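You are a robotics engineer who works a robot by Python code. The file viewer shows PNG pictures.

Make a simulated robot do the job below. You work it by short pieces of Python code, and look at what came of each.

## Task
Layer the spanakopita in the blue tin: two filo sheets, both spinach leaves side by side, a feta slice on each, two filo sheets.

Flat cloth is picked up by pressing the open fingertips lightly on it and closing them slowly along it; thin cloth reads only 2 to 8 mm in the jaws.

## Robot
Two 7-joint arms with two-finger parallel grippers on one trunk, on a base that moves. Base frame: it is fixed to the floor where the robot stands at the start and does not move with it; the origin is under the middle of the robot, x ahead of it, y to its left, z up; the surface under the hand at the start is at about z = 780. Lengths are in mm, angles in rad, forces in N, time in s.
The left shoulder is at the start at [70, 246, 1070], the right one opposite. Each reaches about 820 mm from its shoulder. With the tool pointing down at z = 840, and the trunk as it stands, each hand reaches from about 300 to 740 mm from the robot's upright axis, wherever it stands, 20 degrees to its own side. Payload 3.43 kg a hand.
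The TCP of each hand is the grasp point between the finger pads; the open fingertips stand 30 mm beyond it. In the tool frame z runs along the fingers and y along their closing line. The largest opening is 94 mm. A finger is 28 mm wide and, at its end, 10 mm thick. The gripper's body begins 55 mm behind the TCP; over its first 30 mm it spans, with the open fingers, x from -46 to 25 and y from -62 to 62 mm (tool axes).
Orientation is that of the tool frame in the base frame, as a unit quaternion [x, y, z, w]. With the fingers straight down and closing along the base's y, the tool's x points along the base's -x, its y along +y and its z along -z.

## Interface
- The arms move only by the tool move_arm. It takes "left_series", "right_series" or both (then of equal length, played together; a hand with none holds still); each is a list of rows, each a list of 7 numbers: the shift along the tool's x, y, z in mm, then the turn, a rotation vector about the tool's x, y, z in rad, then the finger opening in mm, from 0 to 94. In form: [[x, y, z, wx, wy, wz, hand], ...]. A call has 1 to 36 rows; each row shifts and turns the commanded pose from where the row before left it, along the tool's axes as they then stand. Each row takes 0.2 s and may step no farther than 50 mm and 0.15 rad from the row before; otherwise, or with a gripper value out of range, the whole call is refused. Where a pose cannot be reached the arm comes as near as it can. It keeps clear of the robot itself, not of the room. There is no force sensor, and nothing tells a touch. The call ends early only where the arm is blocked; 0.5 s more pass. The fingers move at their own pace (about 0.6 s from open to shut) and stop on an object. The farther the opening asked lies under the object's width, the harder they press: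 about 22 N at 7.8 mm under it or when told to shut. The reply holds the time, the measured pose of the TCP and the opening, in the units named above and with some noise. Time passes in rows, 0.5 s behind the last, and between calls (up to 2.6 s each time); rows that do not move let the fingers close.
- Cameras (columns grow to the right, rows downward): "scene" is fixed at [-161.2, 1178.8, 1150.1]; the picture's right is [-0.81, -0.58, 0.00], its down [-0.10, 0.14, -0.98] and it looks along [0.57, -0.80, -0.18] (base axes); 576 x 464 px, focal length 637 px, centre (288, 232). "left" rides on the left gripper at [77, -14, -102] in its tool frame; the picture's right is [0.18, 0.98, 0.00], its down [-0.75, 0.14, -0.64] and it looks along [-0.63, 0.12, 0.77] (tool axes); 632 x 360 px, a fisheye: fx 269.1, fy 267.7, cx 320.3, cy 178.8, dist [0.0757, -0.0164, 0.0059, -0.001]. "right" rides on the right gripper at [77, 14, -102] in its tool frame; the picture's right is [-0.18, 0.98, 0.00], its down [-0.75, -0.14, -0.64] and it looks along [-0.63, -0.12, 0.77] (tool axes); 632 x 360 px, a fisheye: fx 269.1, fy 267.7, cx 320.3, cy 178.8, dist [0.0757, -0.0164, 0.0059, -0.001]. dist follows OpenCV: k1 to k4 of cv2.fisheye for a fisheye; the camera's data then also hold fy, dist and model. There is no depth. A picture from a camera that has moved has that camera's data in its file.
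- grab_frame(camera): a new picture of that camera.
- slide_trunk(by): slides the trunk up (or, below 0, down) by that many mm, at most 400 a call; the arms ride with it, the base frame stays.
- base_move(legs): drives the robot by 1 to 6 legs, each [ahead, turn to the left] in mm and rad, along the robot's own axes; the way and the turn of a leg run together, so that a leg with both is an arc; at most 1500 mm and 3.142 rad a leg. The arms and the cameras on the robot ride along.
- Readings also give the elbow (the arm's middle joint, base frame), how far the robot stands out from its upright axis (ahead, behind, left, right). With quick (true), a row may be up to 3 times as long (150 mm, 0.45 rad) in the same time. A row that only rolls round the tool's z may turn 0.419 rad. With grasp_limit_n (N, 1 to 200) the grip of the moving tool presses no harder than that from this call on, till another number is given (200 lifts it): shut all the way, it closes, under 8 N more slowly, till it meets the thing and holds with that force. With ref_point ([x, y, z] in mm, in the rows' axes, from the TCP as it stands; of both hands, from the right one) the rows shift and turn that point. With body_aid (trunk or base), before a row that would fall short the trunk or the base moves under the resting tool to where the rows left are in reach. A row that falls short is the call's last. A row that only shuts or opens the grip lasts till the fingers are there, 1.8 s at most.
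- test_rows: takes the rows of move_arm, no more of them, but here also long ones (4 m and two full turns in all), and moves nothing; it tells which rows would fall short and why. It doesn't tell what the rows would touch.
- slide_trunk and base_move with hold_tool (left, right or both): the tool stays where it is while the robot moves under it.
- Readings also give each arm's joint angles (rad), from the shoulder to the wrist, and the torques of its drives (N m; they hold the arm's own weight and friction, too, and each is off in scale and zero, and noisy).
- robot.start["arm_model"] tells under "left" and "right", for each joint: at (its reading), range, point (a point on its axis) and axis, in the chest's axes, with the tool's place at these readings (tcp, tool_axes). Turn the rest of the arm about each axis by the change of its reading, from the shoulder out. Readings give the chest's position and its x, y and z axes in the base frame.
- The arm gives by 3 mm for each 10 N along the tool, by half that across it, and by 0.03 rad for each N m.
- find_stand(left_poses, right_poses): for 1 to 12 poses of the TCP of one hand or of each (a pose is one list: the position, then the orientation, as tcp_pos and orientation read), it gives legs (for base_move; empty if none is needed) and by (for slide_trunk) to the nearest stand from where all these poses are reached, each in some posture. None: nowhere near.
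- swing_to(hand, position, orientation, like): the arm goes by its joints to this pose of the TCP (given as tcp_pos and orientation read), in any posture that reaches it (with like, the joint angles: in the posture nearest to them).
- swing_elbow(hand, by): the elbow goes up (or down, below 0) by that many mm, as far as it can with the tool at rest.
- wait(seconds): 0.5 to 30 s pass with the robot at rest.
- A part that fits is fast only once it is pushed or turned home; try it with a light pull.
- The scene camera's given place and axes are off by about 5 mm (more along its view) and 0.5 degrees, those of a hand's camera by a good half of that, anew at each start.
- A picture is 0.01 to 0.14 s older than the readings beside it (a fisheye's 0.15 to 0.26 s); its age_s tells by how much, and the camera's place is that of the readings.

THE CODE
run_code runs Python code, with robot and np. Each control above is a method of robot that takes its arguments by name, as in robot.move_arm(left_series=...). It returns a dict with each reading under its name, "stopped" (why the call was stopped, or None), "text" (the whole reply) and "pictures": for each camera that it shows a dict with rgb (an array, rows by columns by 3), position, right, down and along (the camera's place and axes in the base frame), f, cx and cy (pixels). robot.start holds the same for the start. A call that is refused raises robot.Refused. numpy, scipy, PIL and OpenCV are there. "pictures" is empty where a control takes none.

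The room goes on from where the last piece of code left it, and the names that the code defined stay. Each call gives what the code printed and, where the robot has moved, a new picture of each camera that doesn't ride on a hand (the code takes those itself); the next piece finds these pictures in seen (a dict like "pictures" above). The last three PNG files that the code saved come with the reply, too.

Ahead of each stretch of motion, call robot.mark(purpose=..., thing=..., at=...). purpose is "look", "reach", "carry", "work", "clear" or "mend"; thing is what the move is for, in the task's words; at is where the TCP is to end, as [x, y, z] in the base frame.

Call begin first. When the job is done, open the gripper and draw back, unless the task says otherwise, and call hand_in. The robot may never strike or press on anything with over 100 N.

Request:
begin()

```text
The code runs in /workdir/runs/start0.
time: 0.0
left_tcp_pos: [422.8, 367.5, 1041.6]
left_orientation: [-0.001, 1.0, 0.0, 0.0]
left_opening: 94.0
left_joint angles: [2.96, -0.154, -0.45, 1.925, 0.614, -1.332, -0.155]
left_joint torques: [8.74, -2.08, -2.74, -6.78, -0.15, -0.01, 0.21]
left_elbow: [145.6, 216.7, 1348.8]
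right_tcp_pos: [475.2, -111.5, 1125.6]
right_orientation: [0.001, 1.0, 0.0, 0.0]
right_opening: 93.9
right_joint angles: [2.539, 0.438, 1.002, 1.524, 1.78, 1.944, -2.937]
right_joint torques: [14.54, 1.12, 5.03, -4.64, 0.09, 0.0, -0.04]
right_elbow: [240.7, -348.6, 1287.4]
trunk travel left (down, up): [-650.0, 190.0]
robot x, y, heading: [0.8, 3.0, -0.0]
stands out: [530.0, 272.0, 430.0, 425.0]
chest position: [0.5, 0.4, 1069.8]
chest axes: [[1.0, 0.0, -0.0001], [0.0, 1.0, 0.0], [0.0001, 0.0, 1.0]]
at 0 s; pictures: scene
```

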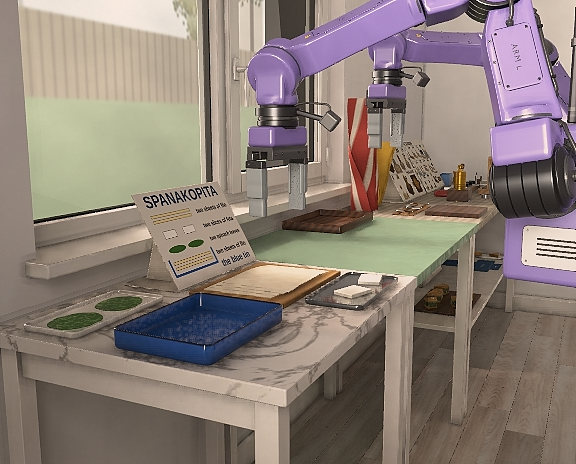

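```python
from PIL import Image
import cv2, json
print(robot.start.keys())
for k,v in robot.start.items():
    if k not in('pictures',): print(k, v if k!='text' else '')
P={}
for c in ['scene','left','right']:
    r=robot.grab_frame(camera=c)
    p=r['pictures'][c]; P[c]=p
    print(c,{k:v for k,v in p.items() if k!='rgb'})
    im=Image.fromarray(p['rgb']); im=im.resize((im.width*2,im.height*2),Image.LANCZOS); im.save(f'{c}0.png')
```

```text
dict_keys(['stopped', 'text', 'time', 'left_tcp_pos', 'left_orientation', 'left_opening', 'left_joint angles', 'left_joint torques', 'left_elbow', 'right_tcp_pos', 'right_orientation', 'right_opening', 'right_joint angles', 'right_joint torques', 'right_elbow', 'trunk travel left (down, up)', 'robot x, y, heading', 'stands out', 'chest position', 'chest axes', 'pictures', 'arm_model'])
stopped None
text 
time 0.0
left_tcp_pos [422.8, 367.5, 1041.6]
left_orientation [-0.001, 1.0, 0.0, 0.0]
left_opening 94.0
left_joint angles [2.96, -0.154, -0.45, 1.925, 0.614, -1.332, -0.155]
left_joint torques [8.74, -2.08, -2.74, -6.78, -0.15, -0.01, 0.21]
left_elbow [145.6, 216.7, 1348.8]
right_tcp_pos [475.2, -111.5, 1125.6]
right_orientation [0.001, 1.0, 0.0, 0.0]
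right_opening 93.9
right_joint angles [2.539, 0.438, 1.002, 1.524, 1.78, 1.944, -2.937]
right_joint torques [14.54, 1.12, 5.03, -4.64, 0.09, 0.0, -0.04]
right_elbow [240.7, -348.6, 1287.4]
trunk travel left (down, up) [-650.0, 190.0]
robot x, y, heading [0.8, 3.0, -0.0]
stands out [530.0, 272.0, 430.0, 425.0]
chest position [0.5, 0.4, 1069.8]
chest axes [[1.0, 0.0, -0.0001], [0.0, 1.0, 0.0], [0.0001, 0.0, 1.0]]
arm_model {'left': {'at': [2.96008, -0.15411, -0.45064, 1.92545, 0.61401, -1.33099, -0.15603], 'range': [[-1.15192, 2.96706], [-0.40143, 2.56563], [-2.56563, 2.56563], [0.03491, 2.51327], [-2.86234, 2.86234], [-2.86234, 2.86234], [-3.00197, 3.00197]], 'point': [[69.9, 177.0, 0.1], [69.9, 246.2, 0.1], [85.3, 232.9, 84.5], [148.1, 214.6, 278.6], [245.8, 263.6, 258.9], [423.1, 367.5, 161.5], [423.1, 367.5, 106.5]], 'axis': [[0.0, -1.0, 0.0], [-0.9836, 0.0, 0.1804], [-0.1783, 0.1535, -0.9719], [-0.4034, 0.8895, 0.2145], [-0.7798, -0.4569, 0.4281], [0.1344, -0.8553, 0.5004], [-0.0004, 0.0002, 1.0]], 'slides': [False, False, False, False, False, False, False], 'tcp': [423.2, 367.5, -28.5], 'tool_axes': [[-1.0, 0.0, -0.0004], [0.0, 1.0, -0.0002], [0.0004, -0.0002, -1.0]]}, 'right': {'at': [2.53945, 0.4386, 1.00182, 1.52385, 1.77989, 1.94517, -2.93687], 'range': [[-1.15192, 2.96706], [-0.40143, 2.56563], [-2.56563, 2.56563], [0.03491, 2.51327], [-2.86234, 2.86234], [-2.86234, 2.86234], [-3.00197, 3.00197]], 'point': [[69.9, -177.1, 0.1], [69.9, -246.3, 0.1], [114.4, -283.2, 64.9], [237.5, -346.6, 215.8], [323.5, -280.9, 240.6], [475.9, -112.1, 246.2], [475.9, -112.1, 191.2]], 'axis': [[0.0, -1.0, 0.0], [0.8242, 0.0, -0.5663], [0.5127, -0.4247, 0.7462], [-0.5648, 0.4878, 0.6656], [0.67, 0.742, 0.0248], [-0.1745, 0.8484, -0.4998], [0.0006, 0.0006, -1.0]], 'slides': [False,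 False, False, False, False, False, False], 'tcp': [476.0, -112.0, 56.2], 'tool_axes': [[-1.0, 0.0015, -0.0006], [0.0015, 1.0, 0.0006], [0.0006, 0.0006, -1.0]]}}
scene {'position': array([-161.2, 1178.8, 1150.1]), 'right': array([-0.8139, -0.581 ,  0.    ]), 'down': array([-0.1031,  0.1445, -0.9841]), 'along': array([ 0.5717, -0.801 , -0.1775]), 'f': 637.4, 'cx': 288.0, 'cy': 232.0, 'age_s': 0.107}
left {'position': array([ 346.2,  352. , 1142.7]), 'right': array([-0.1849,  0.9828, -0.0013]), 'down': array([0.7523, 0.1424, 0.6433]), 'along': array([ 0.6324,  0.1179, -0.7656]), 'f': 269.1, 'cx': 320.3, 'cy': 178.8, 'fy': 267.7, 'dist': array([ 0.0757, -0.0164,  0.0059, -0.001 ]), 'model': 'fisheye', 'age_s': 0.193}
right {'position': array([ 398.8,  -97. , 1227.3]), 'right': array([1.853e-01, 9.827e-01, 7.000e-04]), 'down': array([ 0.7525, -0.1423,  0.6431]), 'along': array([ 0.632 , -0.1187, -0.7658]), 'f': 269.1, 'cx': 320.3, 'cy': 178.8, 'fy': 267.7, 'dist': array([ 0.0757, -0.0164,  0.0059, -0.001 ]), 'model': 'fisheye', 'age_s': 0.183}
at 0 s; pictures: scene0.png, left0.png, right0.png
```

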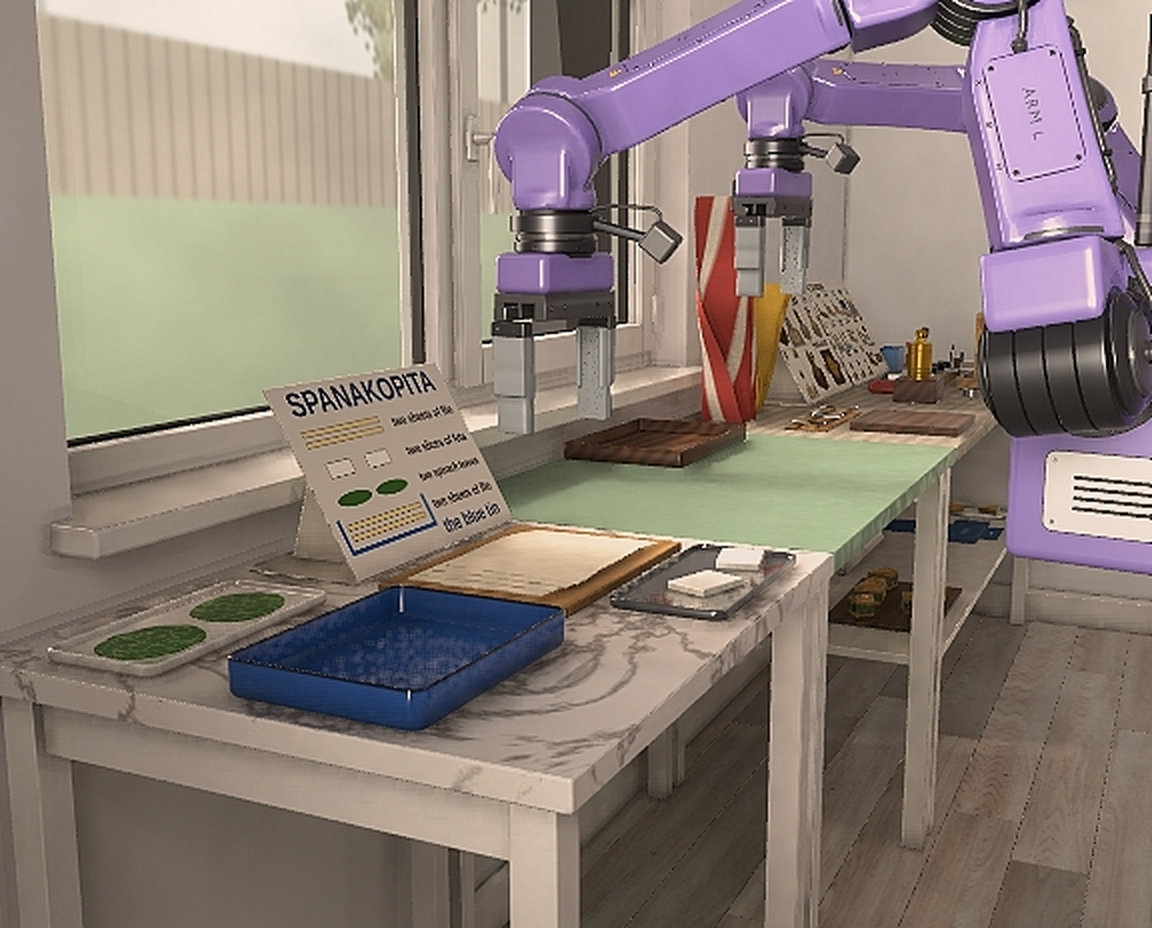

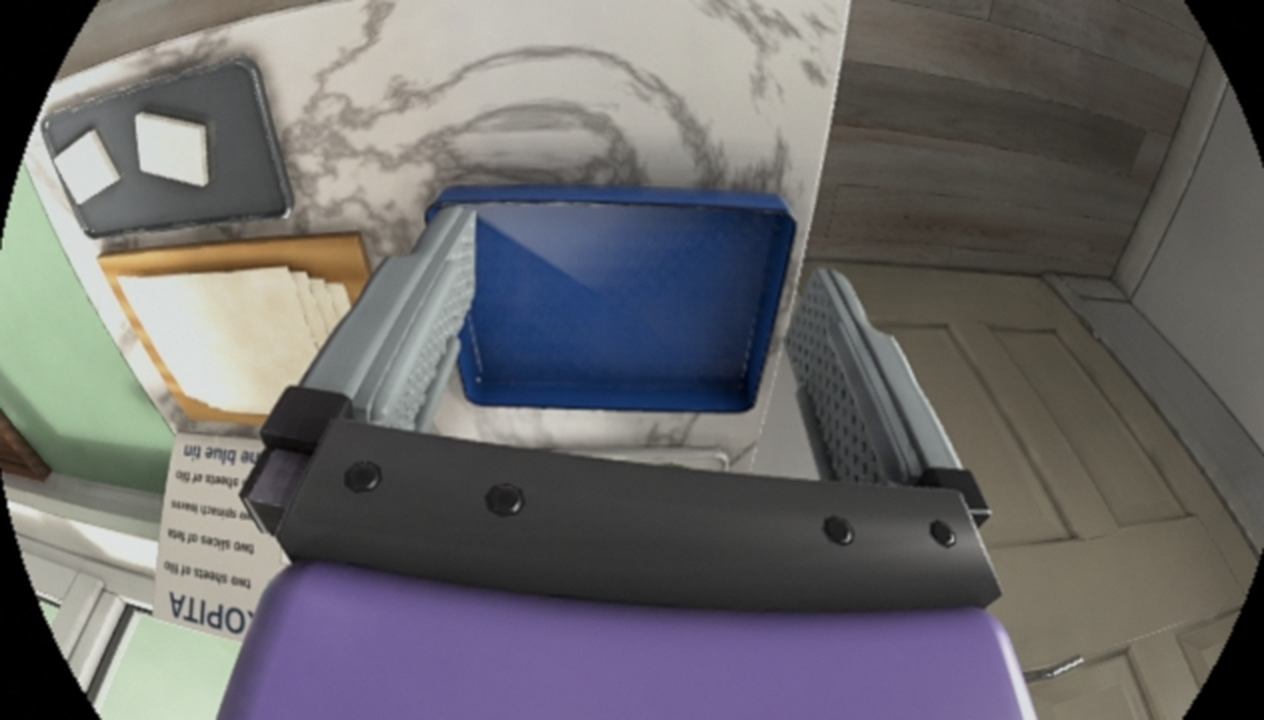

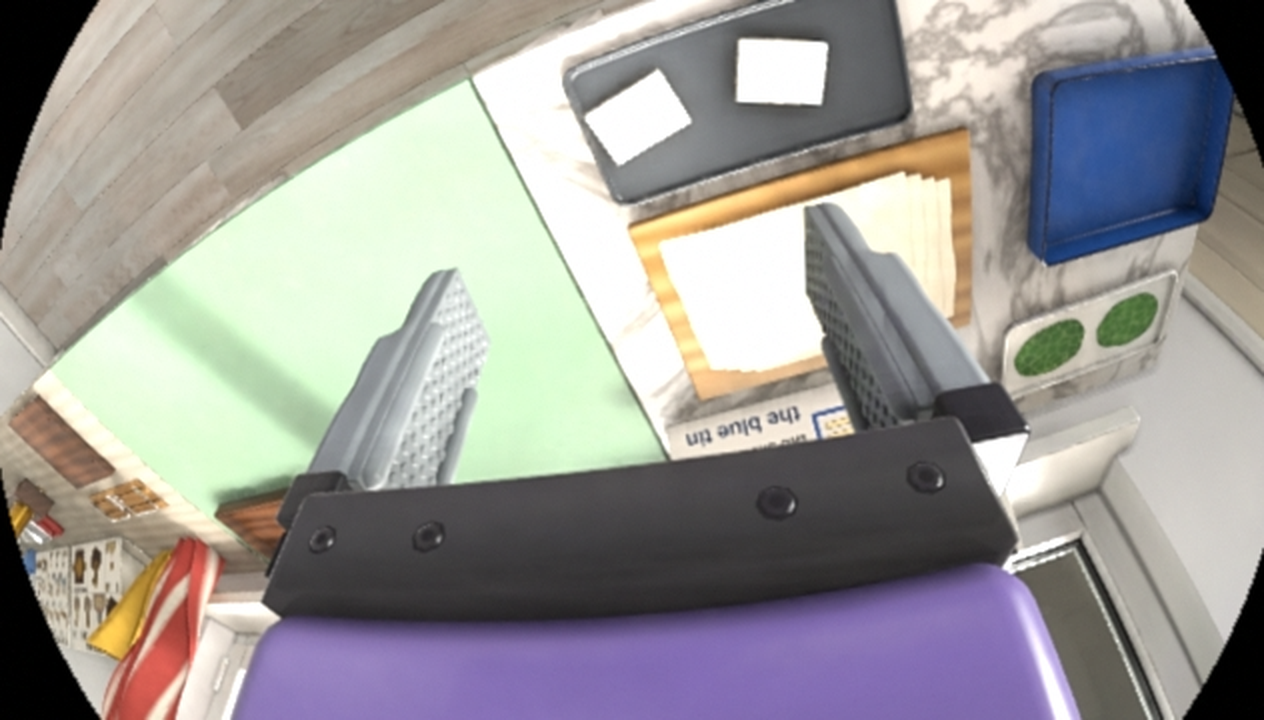

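```python
from scipy.spatial.transform import Rotation as Rot
def proj(p,X):
    X=np.asarray(X,float); d=X-p['position']
    x=d@p['right']; y=d@p['down']; z=d@p['along']
    if p.get('model')=='fisheye':
        r=np.hypot(x,y); th=np.arctan2(r,z); k=p['dist']
        td=th*(1+k[0]*th**2+k[1]*th**4+k[2]*th**6+k[3]*th**8)
        s=td/np.maximum(r,1e-9)
        return np.stack([p['cx']+p['f']*x*s,p['cy']+p['fy']*y*s],-1)
    return np.stack([p['cx']+p['f']*x/z,p['cy']+p['f']*y/z],-1)
def ray(p,u,v):
    if p.get('model')=='fisheye':
        a=(u-p['cx'])/p['f']; b=(v-p['cy'])/p['fy']; td=np.hypot(a,b); k=p['dist']; th=td
        for i in range(30):
            f=th*(1+k[0]*th**2+k[1]*th**4+k[2]*th**6+k[3]*th**8)-td
            th-=f/(1+3*k[0]*th**2+5*k[1]*th**4+7*k[2]*th**6+9*k[3]*th**8)
        d=np.sin(th)*(a*p['right']+b*p['down'])/max(td,1e-9)+np.cos(th)*p['along']
    else:
        d=(u-p['cx'])/p['f']*p['right']+(v-p['cy'])/p['f']*p['down']+p['along']
    return d/np.linalg.norm(d)
def hit(p,u,v,z):
    d=ray(p,u,v); return p['position']+d*(z-p['position'][2])/d[2]
def tri(obs):
    A=np.zeros((3,3));b=np.zeros(3)
    for p,u,v in obs:
        d=ray(p,u,v);M=np.eye(3)-np.outer(d,d);A+=M;b+=M@p['position']
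    X=np.linalg.solve(A,b)
    return X,[np.round(proj(p,X)-[u,v],1) for p,u,v in obs]
from PIL import ImageDraw
def ortho(p,z,xr,yr,s=2,grid=50,name=None,gain=None):
    # picture: up=+x, left=+y
    xs=xr[1]-np.arange(int((xr[1]-xr[0])*s))/s; ys=yr[1]-np.arange(int((yr[1]-yr[0])*s))/s
    XX,YY=np.meshgrid(xs,ys,indexing='ij')
    uv=proj(p,np.stack([XX,YY,np.full_like(XX,z)],-1)).astype(np.float32)
    o=cv2.remap(np.ascontiguousarray(p['rgb']),uv[...,0],uv[...,1],cv2.INTER_CUBIC)
    if gain is not None: o=np.clip((o.astype(float)-gain[0])*255/(gain[1]-gain[0]),0,255).astype(np.uint8)
    im=Image.fromarray(o); d=ImageDraw.Draw(im)
    if grid:
        for x in range(int(np.ceil(xr[0]/grid))*grid,int(xr[1])+1,grid):
            for y in range(int(np.ceil(yr[0]/grid))*grid,int(yr[1])+1,grid):
                u=(yr[1]-y)*s;v=(xr[1]-x)*s
                d.line([u-4,v,u+4,v],fill=(255,0,0));d.line([u,v-4,u,v+4],fill=(255,0,0))
            d.text((2,(xr[1]-x)*s+2),str(x),fill=(255,0,255))
        for y in range(int(np.ceil(yr[0]/grid))*grid,int(yr[1])+1,grid):
            d.text(((yr[1]-y)*s+2,2),str(y),fill=(255,0,255))
    if name: im.save(name)
    return im
def crop(p,box,s,name,gain=None):
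    o=p['rgb']
    if gain is not None: o=np.clip((o.astype(float)-gain[0])*255/(gain[1]-gain[0]),0,255).astype(np.uint8)
    im=Image.fromarray(o).crop(box); im=im.resize((im.width*s,im.height*s),Image.BICUBIC); im.save(name); return im
for c in P: ortho(P[c],785,(230,830),(-180,620),1.6,name=f'o_{c}.png')
```

```text
at 0 s; pictures: o_scene.png, o_left.png, o_right.png
```

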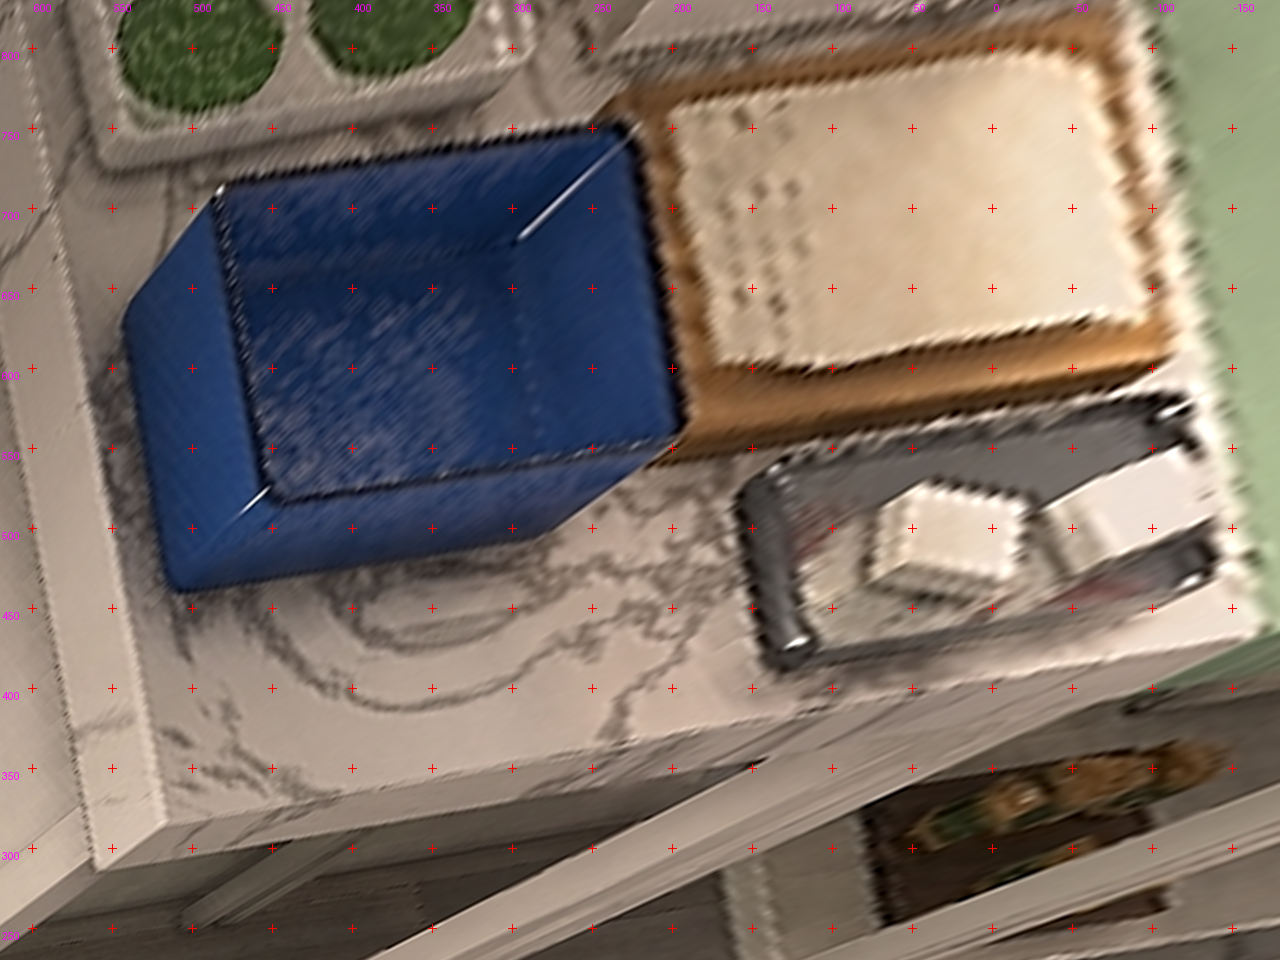

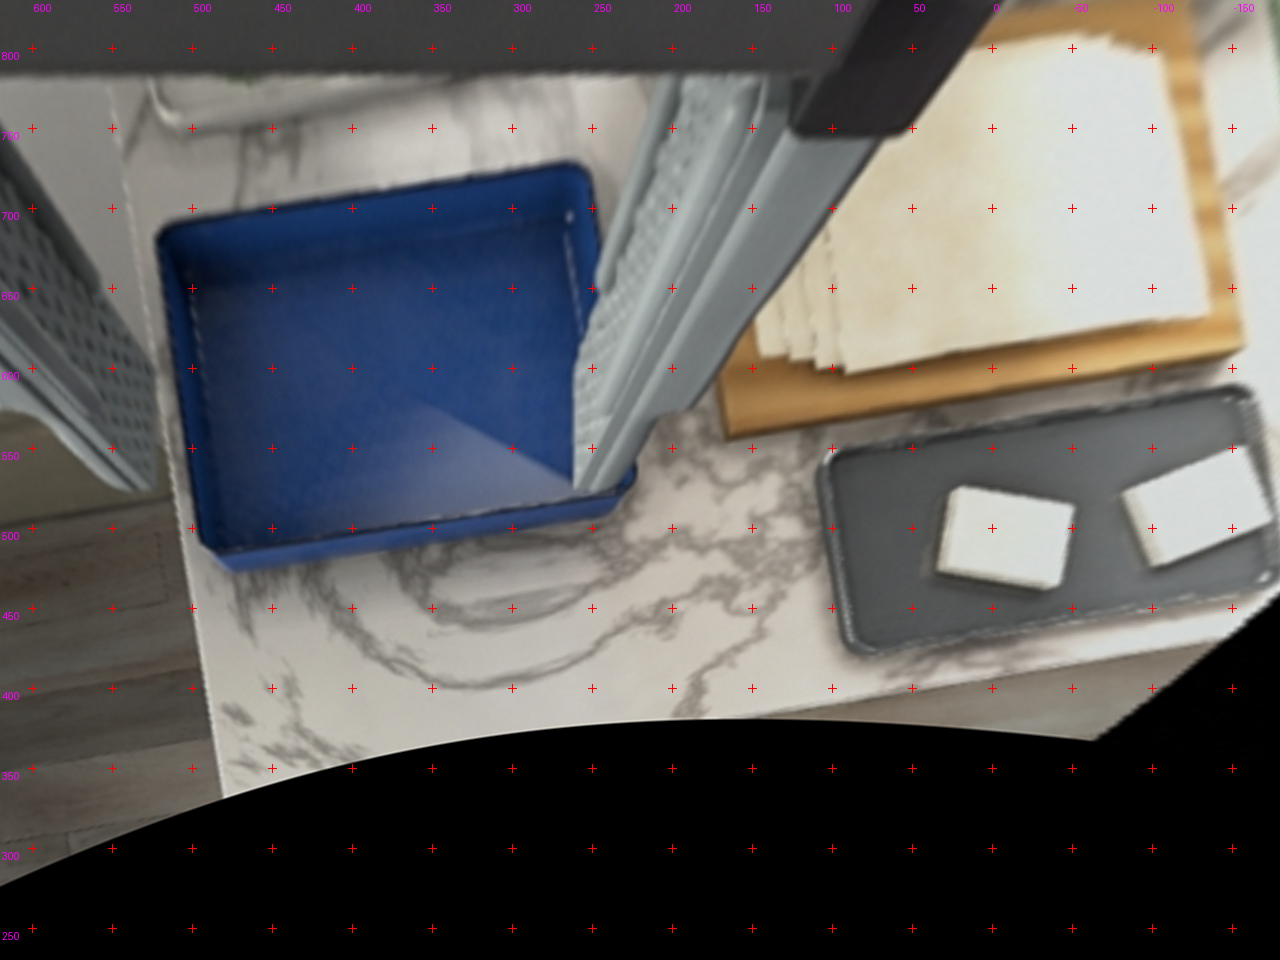

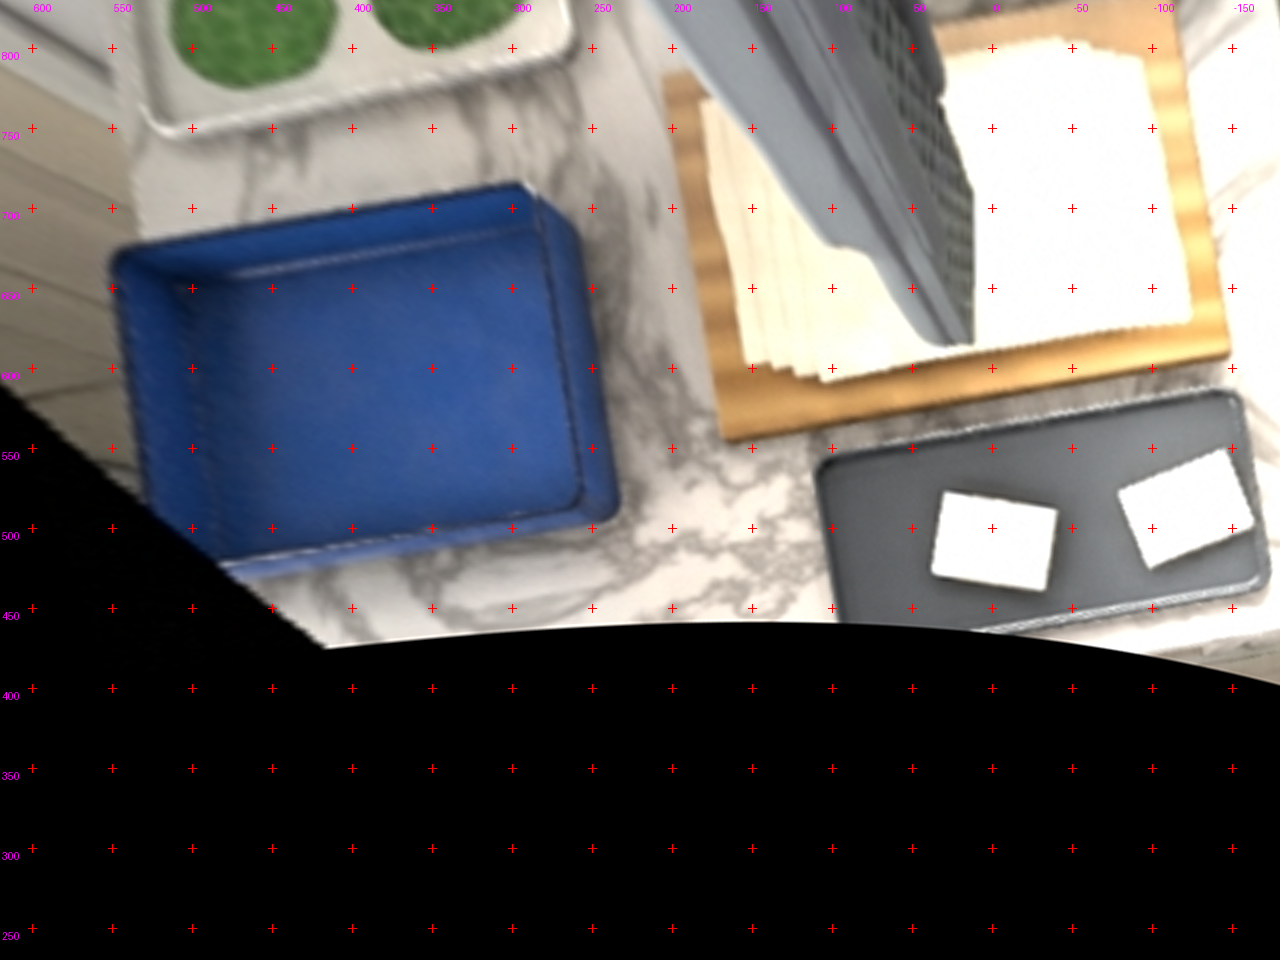

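```python
def avg(c,n=6):
    ps=[robot.grab_frame(camera=c)['pictures'][c] for i in range(n)]
    p=dict(ps[-1]); p['rgb']=np.mean([q['rgb'].astype(float) for q in ps],0).round().astype(np.uint8)
    for k in ['position','right','down','along']: p[k]=np.mean([q[k] for q in ps],0)
    return p
P={c:avg(c) for c in ['scene','left','right']}
crop(P['scene'],(180,245,420,325),6,'a.png')
crop(P['left'],(10,20,210,230),6,'b.png')
crop(P['right'],(270,0,632,220),4,'c.png')
print(robot.wait.__doc__)
```

```text
None
at 0 s; pictures: a.png, b.png, c.png
```

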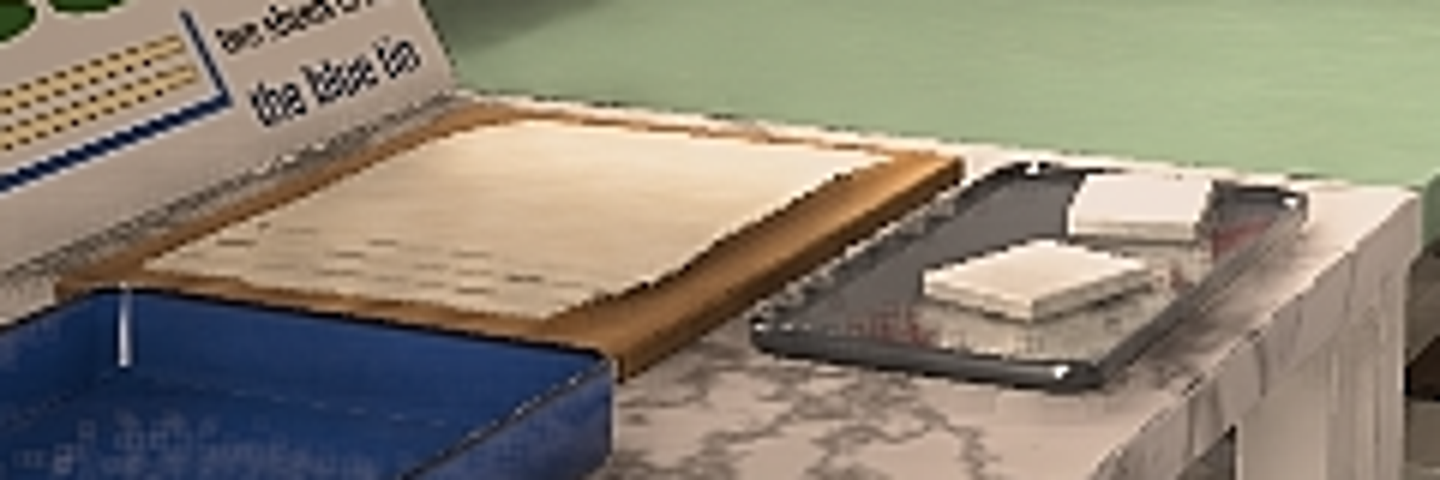

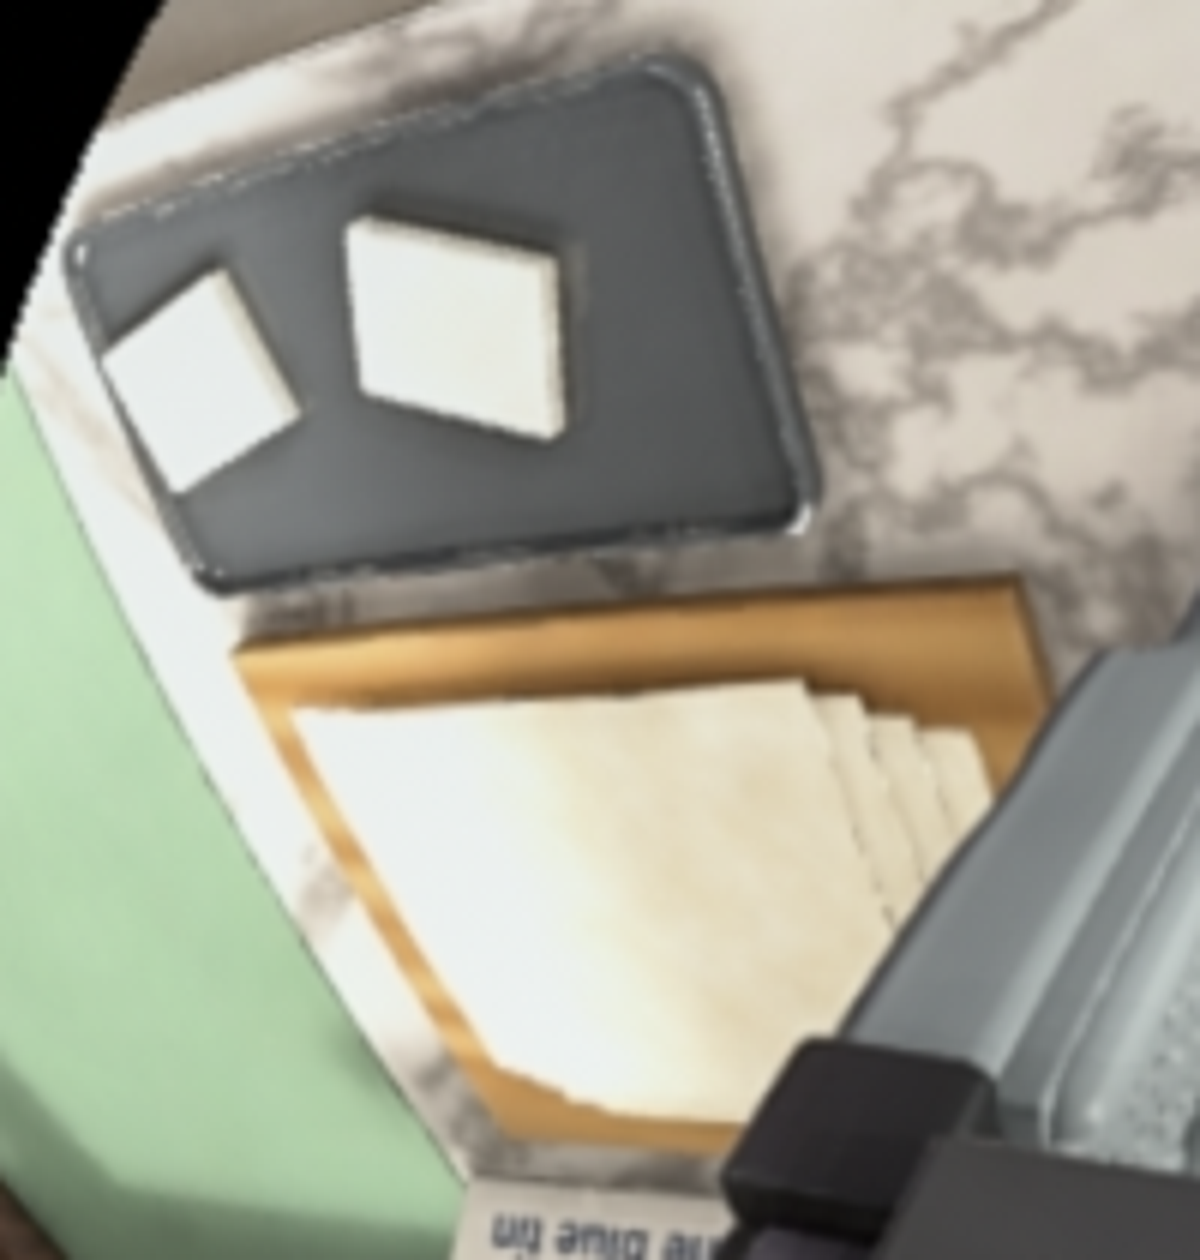

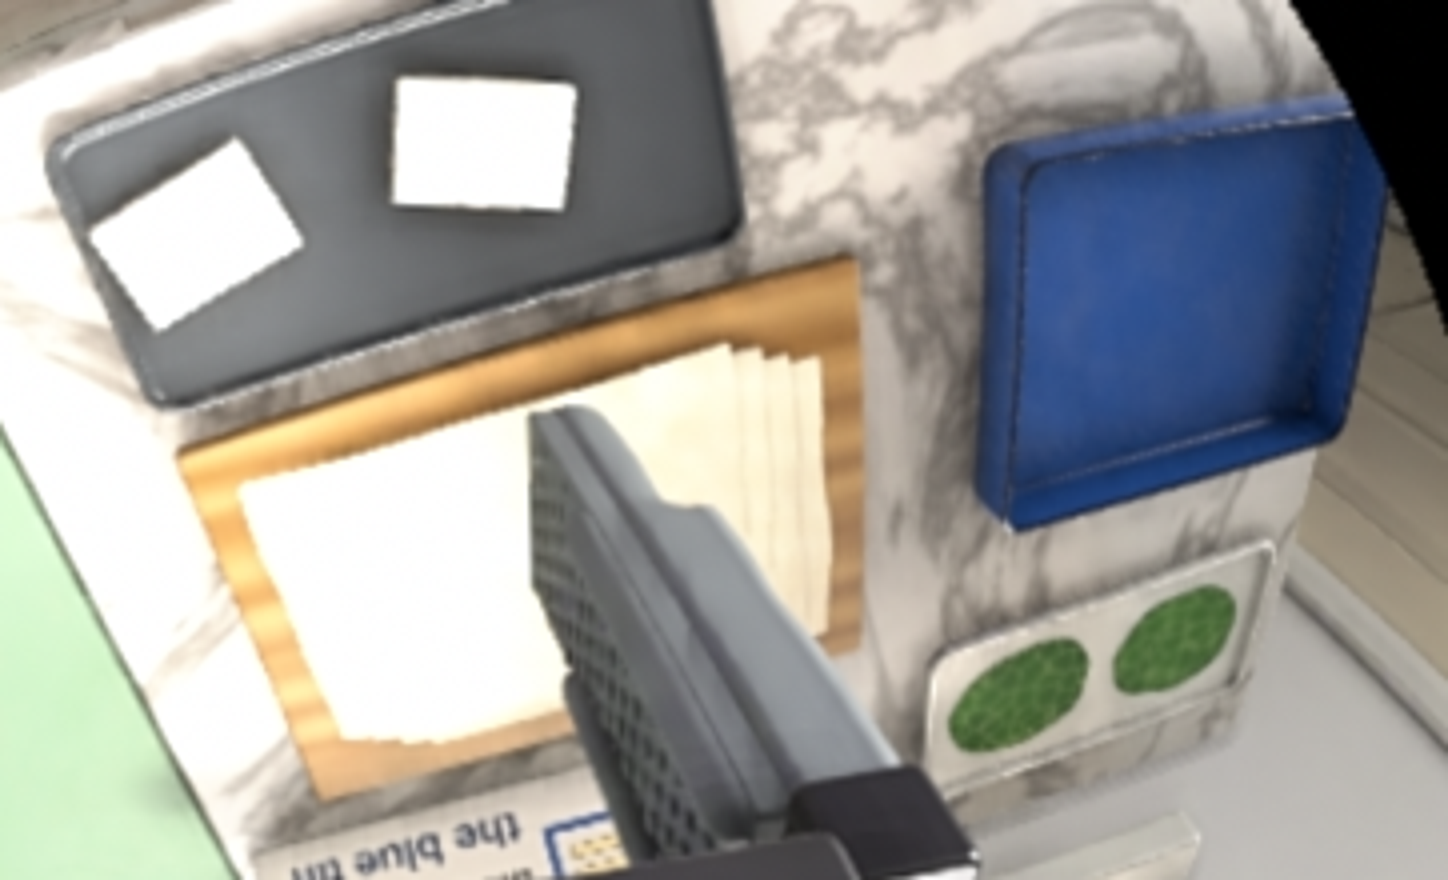

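```python
L=lambda x,y:(P['left'],10+x/6-.5,20+y/6-.5)
R_=lambda x,y:(P['right'],270+x/4-.5,y/4-.5)
S=lambda x,y:(P['scene'],180+x/6-.5,245+y/6-.5)
F={'f1 nr':[L(345,228),R_(397,76),S(1152,262)],'f1 nl':[L(545,262),R_(577,85),S(1032,297)],'f1 fl':[L(548,440),R_(562,211),S(922,272)],'f1 fr':[L(362,390),R_(392,203),S(1045,240)],
'b nr':[L(233,655),R_(178,458),S(962,157)],'b nl':[L(1020,590),R_(858,262)],'b fr':[L(505,1138),R_(320,800),S(480,100)],
's1 nr':[L(292,710),R_(240,487),S(895,157)],'s1 nl':[L(805,682),R_(730,344)],'s1 fr':[L(497,1065),R_(342,738)],
's2 nl':[L(862,696),R_(762,349)],'s3 nl':[L(912,717),R_(790,355)],'s4 nl':[L(970,730),R_(818,358)]}
for k,o in F.items():
    X,e=tri(o[:2]); print(k,X.round(1),e, (proj(o[2][0],X)-o[2][1:]).round(1) if len(o)>2 else '')
crop(P['scene'],(10,280,300,380),5,'a.png')
crop(P['left'],(200,70,420,250),6,'b.png')
crop(P['right'],(480,10,632,220),6,'c.png')
```

```text
f1 nr [460.7 -33.6 793.1] [array([-0.2, -0.9]), array([0.3, 0.9])] [ 7.4 -4.8]
f1 nl [471.4  36.7 791.7] [array([-0.1, -0.6]), array([0.1, 0.5])] [ 7.2 -3.7]
f1 fl [521.5  27.3 793.7] [array([-0.1, -0.4]), array([0.1, 0.4])] [ 7.3 -5.1]
f1 fr [509.5 -41.6 793.2] [array([-0.1, -0.2]), array([0.1, 0.2])] [ 7.3 -5.2]
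b nr [ 608.4 -147.5  790.8] [array([-0. , -0.2]), array([0.1, 0.2])] [ 6.9 -5.1]
b nl [556.6 167.9 788. ] [array([-0.1, -0.4]), array([0.1, 0.3])] 
b fr [ 829.5 -110.7  793.6] [array([-0., -0.]), array([-0.,  0.])] [ 6.6 -5.3]
s1 nr [ 626.2 -122.7  793.6] [array([-0. , -0.1]), array([0. , 0.1])] [ 6.6 -5.3]
s1 nl [587.3 101.8 797.7] [array([-0.1, -0.6]), array([0.2, 0.5])] 
s1 fr [784.4 -93.7 793.9] [array([-0. ,  0.1]), array([-0.1, -0.1])] 
s2 nl [591.5 118.4 795.8] [array([-0. , -0.3]), array([0.1, 0.2])] 
s3 nl [596.3 133.2 795.4] [array([-0.1, -0.5]), array([0.1, 0.4])] 
s4 nl [600.2 149.3 792.6] [array([-0.1, -0.4]), array([0.1, 0.4])]
at 0 s; pictures: a.png, b.png, c.png
```

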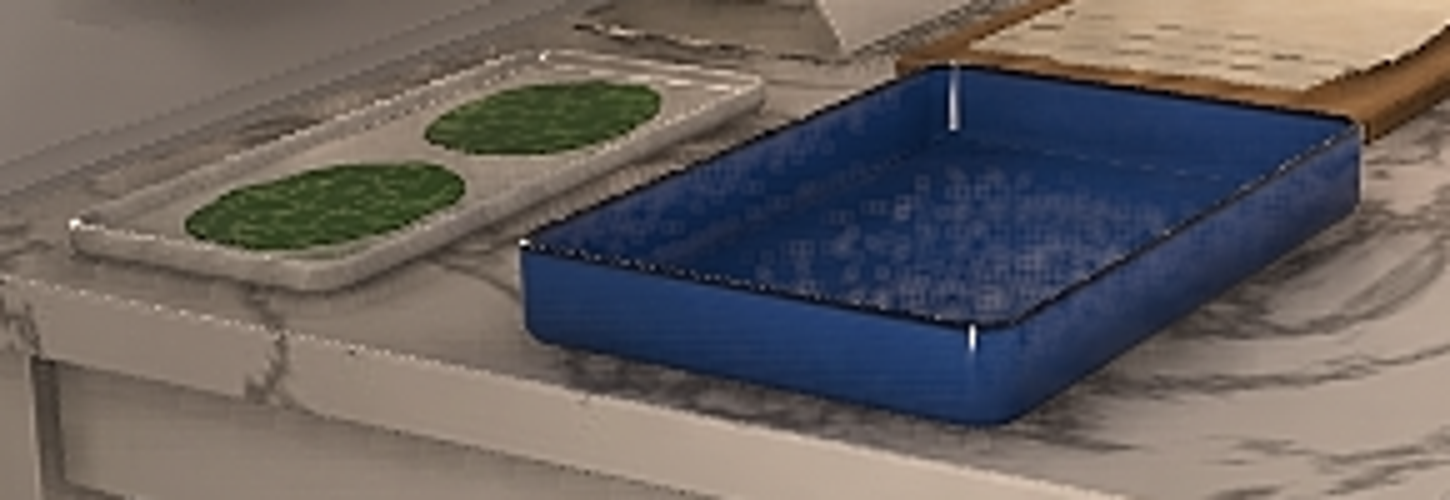

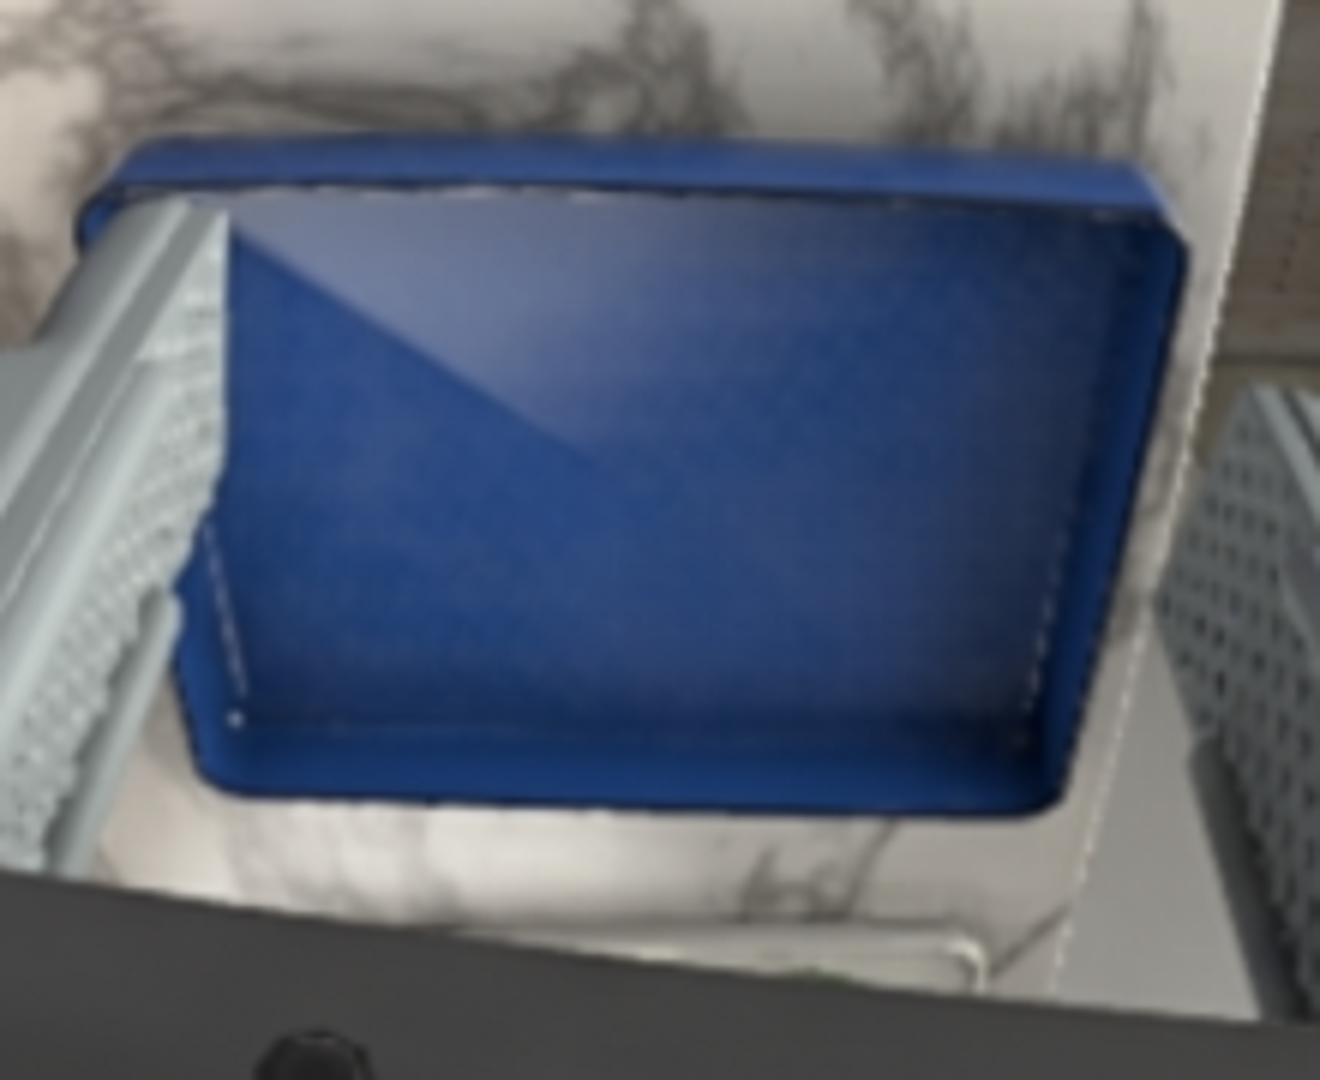

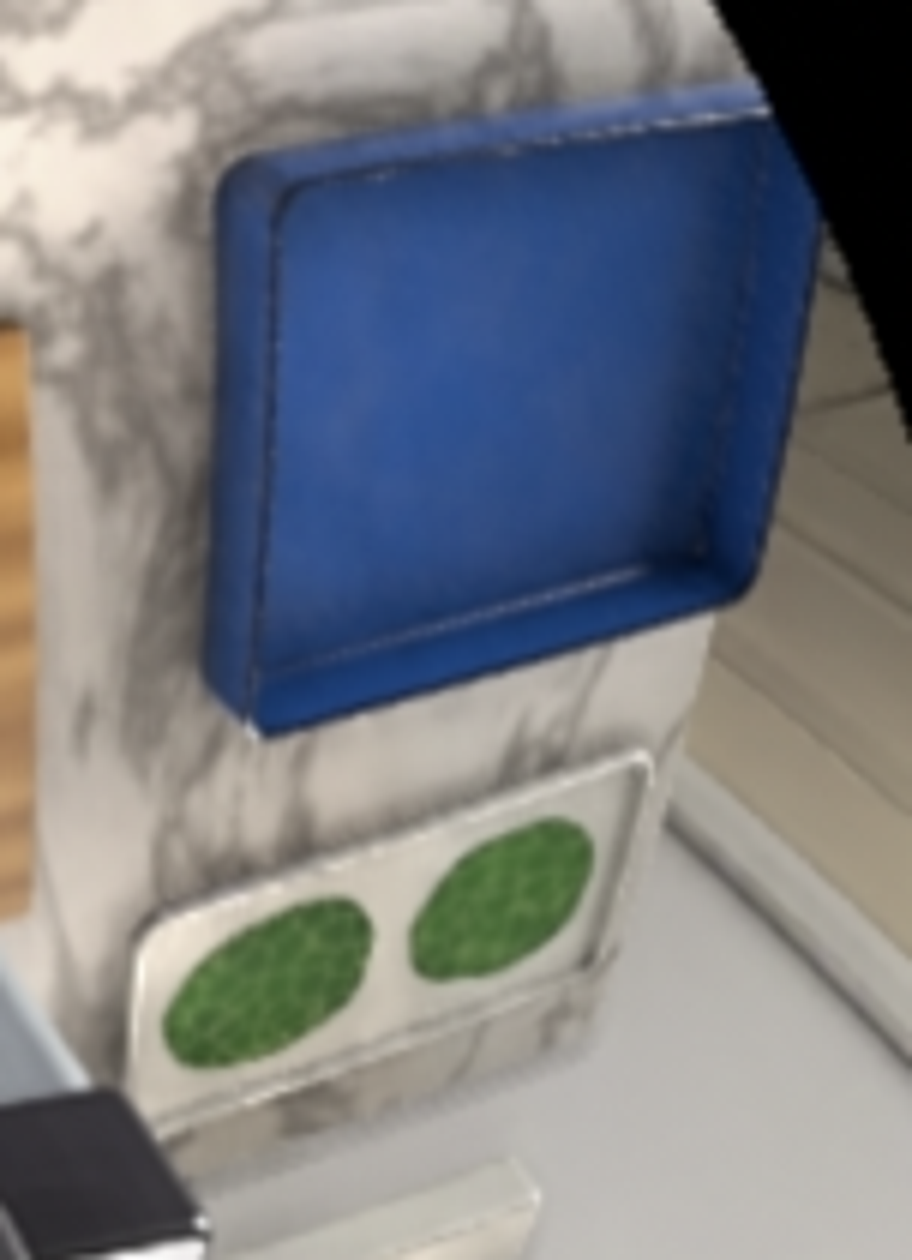

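```python
from scipy.optimize import least_squares
S2=lambda x,y:(P['scene'],10+x/5-.5,280+y/5-.5)
L2=lambda x,y:(P['left'],200+x/6-.5,70+y/6-.5)
R2=lambda x,y:(P['right'],480+x/6-.5,10+y/6-.5)
def adj(p,w,t=(0,0,0)):
    q=dict(p); R=Rot.from_rotvec(w).as_matrix()
    for k in ['right','down','along']: q[k]=R@p[k]
    q['position']=p['position']+np.asarray(t); return q
A=np.radians(9.3); U=np.array([np.cos(A),np.sin(A),0]); V=np.array([-np.sin(A),np.cos(A),0]); Z=np.array([0,0,1.])
def W(u,v,z): return u*U+v*V+z*Z
def T(X): X=np.asarray(X); return np.stack([X@U,X@V,X[...,2]],-1)
def tocam(p):
    q=dict(p)
    for k in ['position','right','down','along']: q[k]=T(p[k])
    return q
pts=[(tri(o[:2])[0],o[2][1:]) for o in F.values() if len(o)>2]
# more: tin rim corners, tray corner
G={'tin fl':[L2(1050,805),R2(745,598),S2(522,245)],'tin fr':[L2(212,788),R2(258,735),S2(945,66)],'tin nr':[L2(88,205),R2(283,196),S2(1358,124)],'tray nl':[L2(972,945),R2(648,755),S2(310,265)]}
for k,o in G.items():
    X,e=tri(o[:2]); print(k,T(X).round(1),e,(proj(o[2][0],X)-o[2][1:]).round(1)); pts.append((X,o[2][1:]))
def res(x):
    q=adj(P['scene'],x[:3],x[3:])
    return np.concatenate([(proj(q,X)-uv)/np.array([1.5,1.]) for X,uv in pts]+[x[:3]/0.009,x[3:]/6])
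s=least_squares(res,np.zeros(6),x_scale=[.01]*3+[5]*3,loss='soft_l1'); SC=s.x; print(SC,s.fun.round(1))
def scn(p): return adj(p,SC[:3],SC[3:])
for k,o in F.items(): print(k,T(tri(o[:2])[0]).round(1))
ortho(tocam(P['left']),815,(480,780),(100,440),3,name='a.png',grid=20)
ortho(tocam(P['right']),815,(480,780),(100,440),3,name='b.png',grid=20)
ortho(tocam(P['right']),781,(760,1020),(100,440),3,name='c.png',grid=20)
```

```text
tin fl [729.4 393.9 814. ] [array([-0. , -0.1]), array([0. , 0.1])] [ 9.8 -7.1]
tin fr [725.7 149.1 817. ] [array([-0. , -0.3]), array([0.1, 0.3])] [ 8.2 -7. ]
tin nr [541.8 150.4 814.2] [array([-0.1, -1.5]), array([0.3, 1.1])] [ 7.5 -5.8]
tray nl [815.8 384.  793.5] [array([-0.1, -0.8]), array([0.3, 0.6])] [17.7 -8.4]
[-2.43151723e-03 -8.76415724e-03 -8.88201671e-03 -9.42764701e-01
 -9.88724217e+00  2.29277139e-01] [ 0.2  0.  -0.   1.4  0.1  0.1  0.1 -0.2 -0.1 -0.2 -0.5  0.2 -0.4 -0.3
 -0.   0.5 -0.1 -0.7 -0.3  0.1  5.1 -0.5 -0.3 -1.  -1.  -0.2 -1.6  0. ]
f1 nr [ 449.2 -107.6  793.1]
f1 nl [471.1 -39.9 791.7]
f1 fl [519.1 -57.4 793.7]
f1 fr [ 496.1 -123.4  793.2]
b nr [ 576.5 -243.9  790.8]
b nl [576.4  75.7 788. ]
b fr [ 800.7 -243.3  793.6]
s1 nr [ 598.2 -222.3  793.6]
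s1 nl [596.    5.6 797.7]
s1 fr [ 759.  -219.2  793.9]
s2 nl [602.8  21.3 795.8]
s3 nl [609.9  35.1 795.4]
s4 nl [616.4  50.3 792.6]
at 0 s; pictures: a.png, b.png, c.png
```

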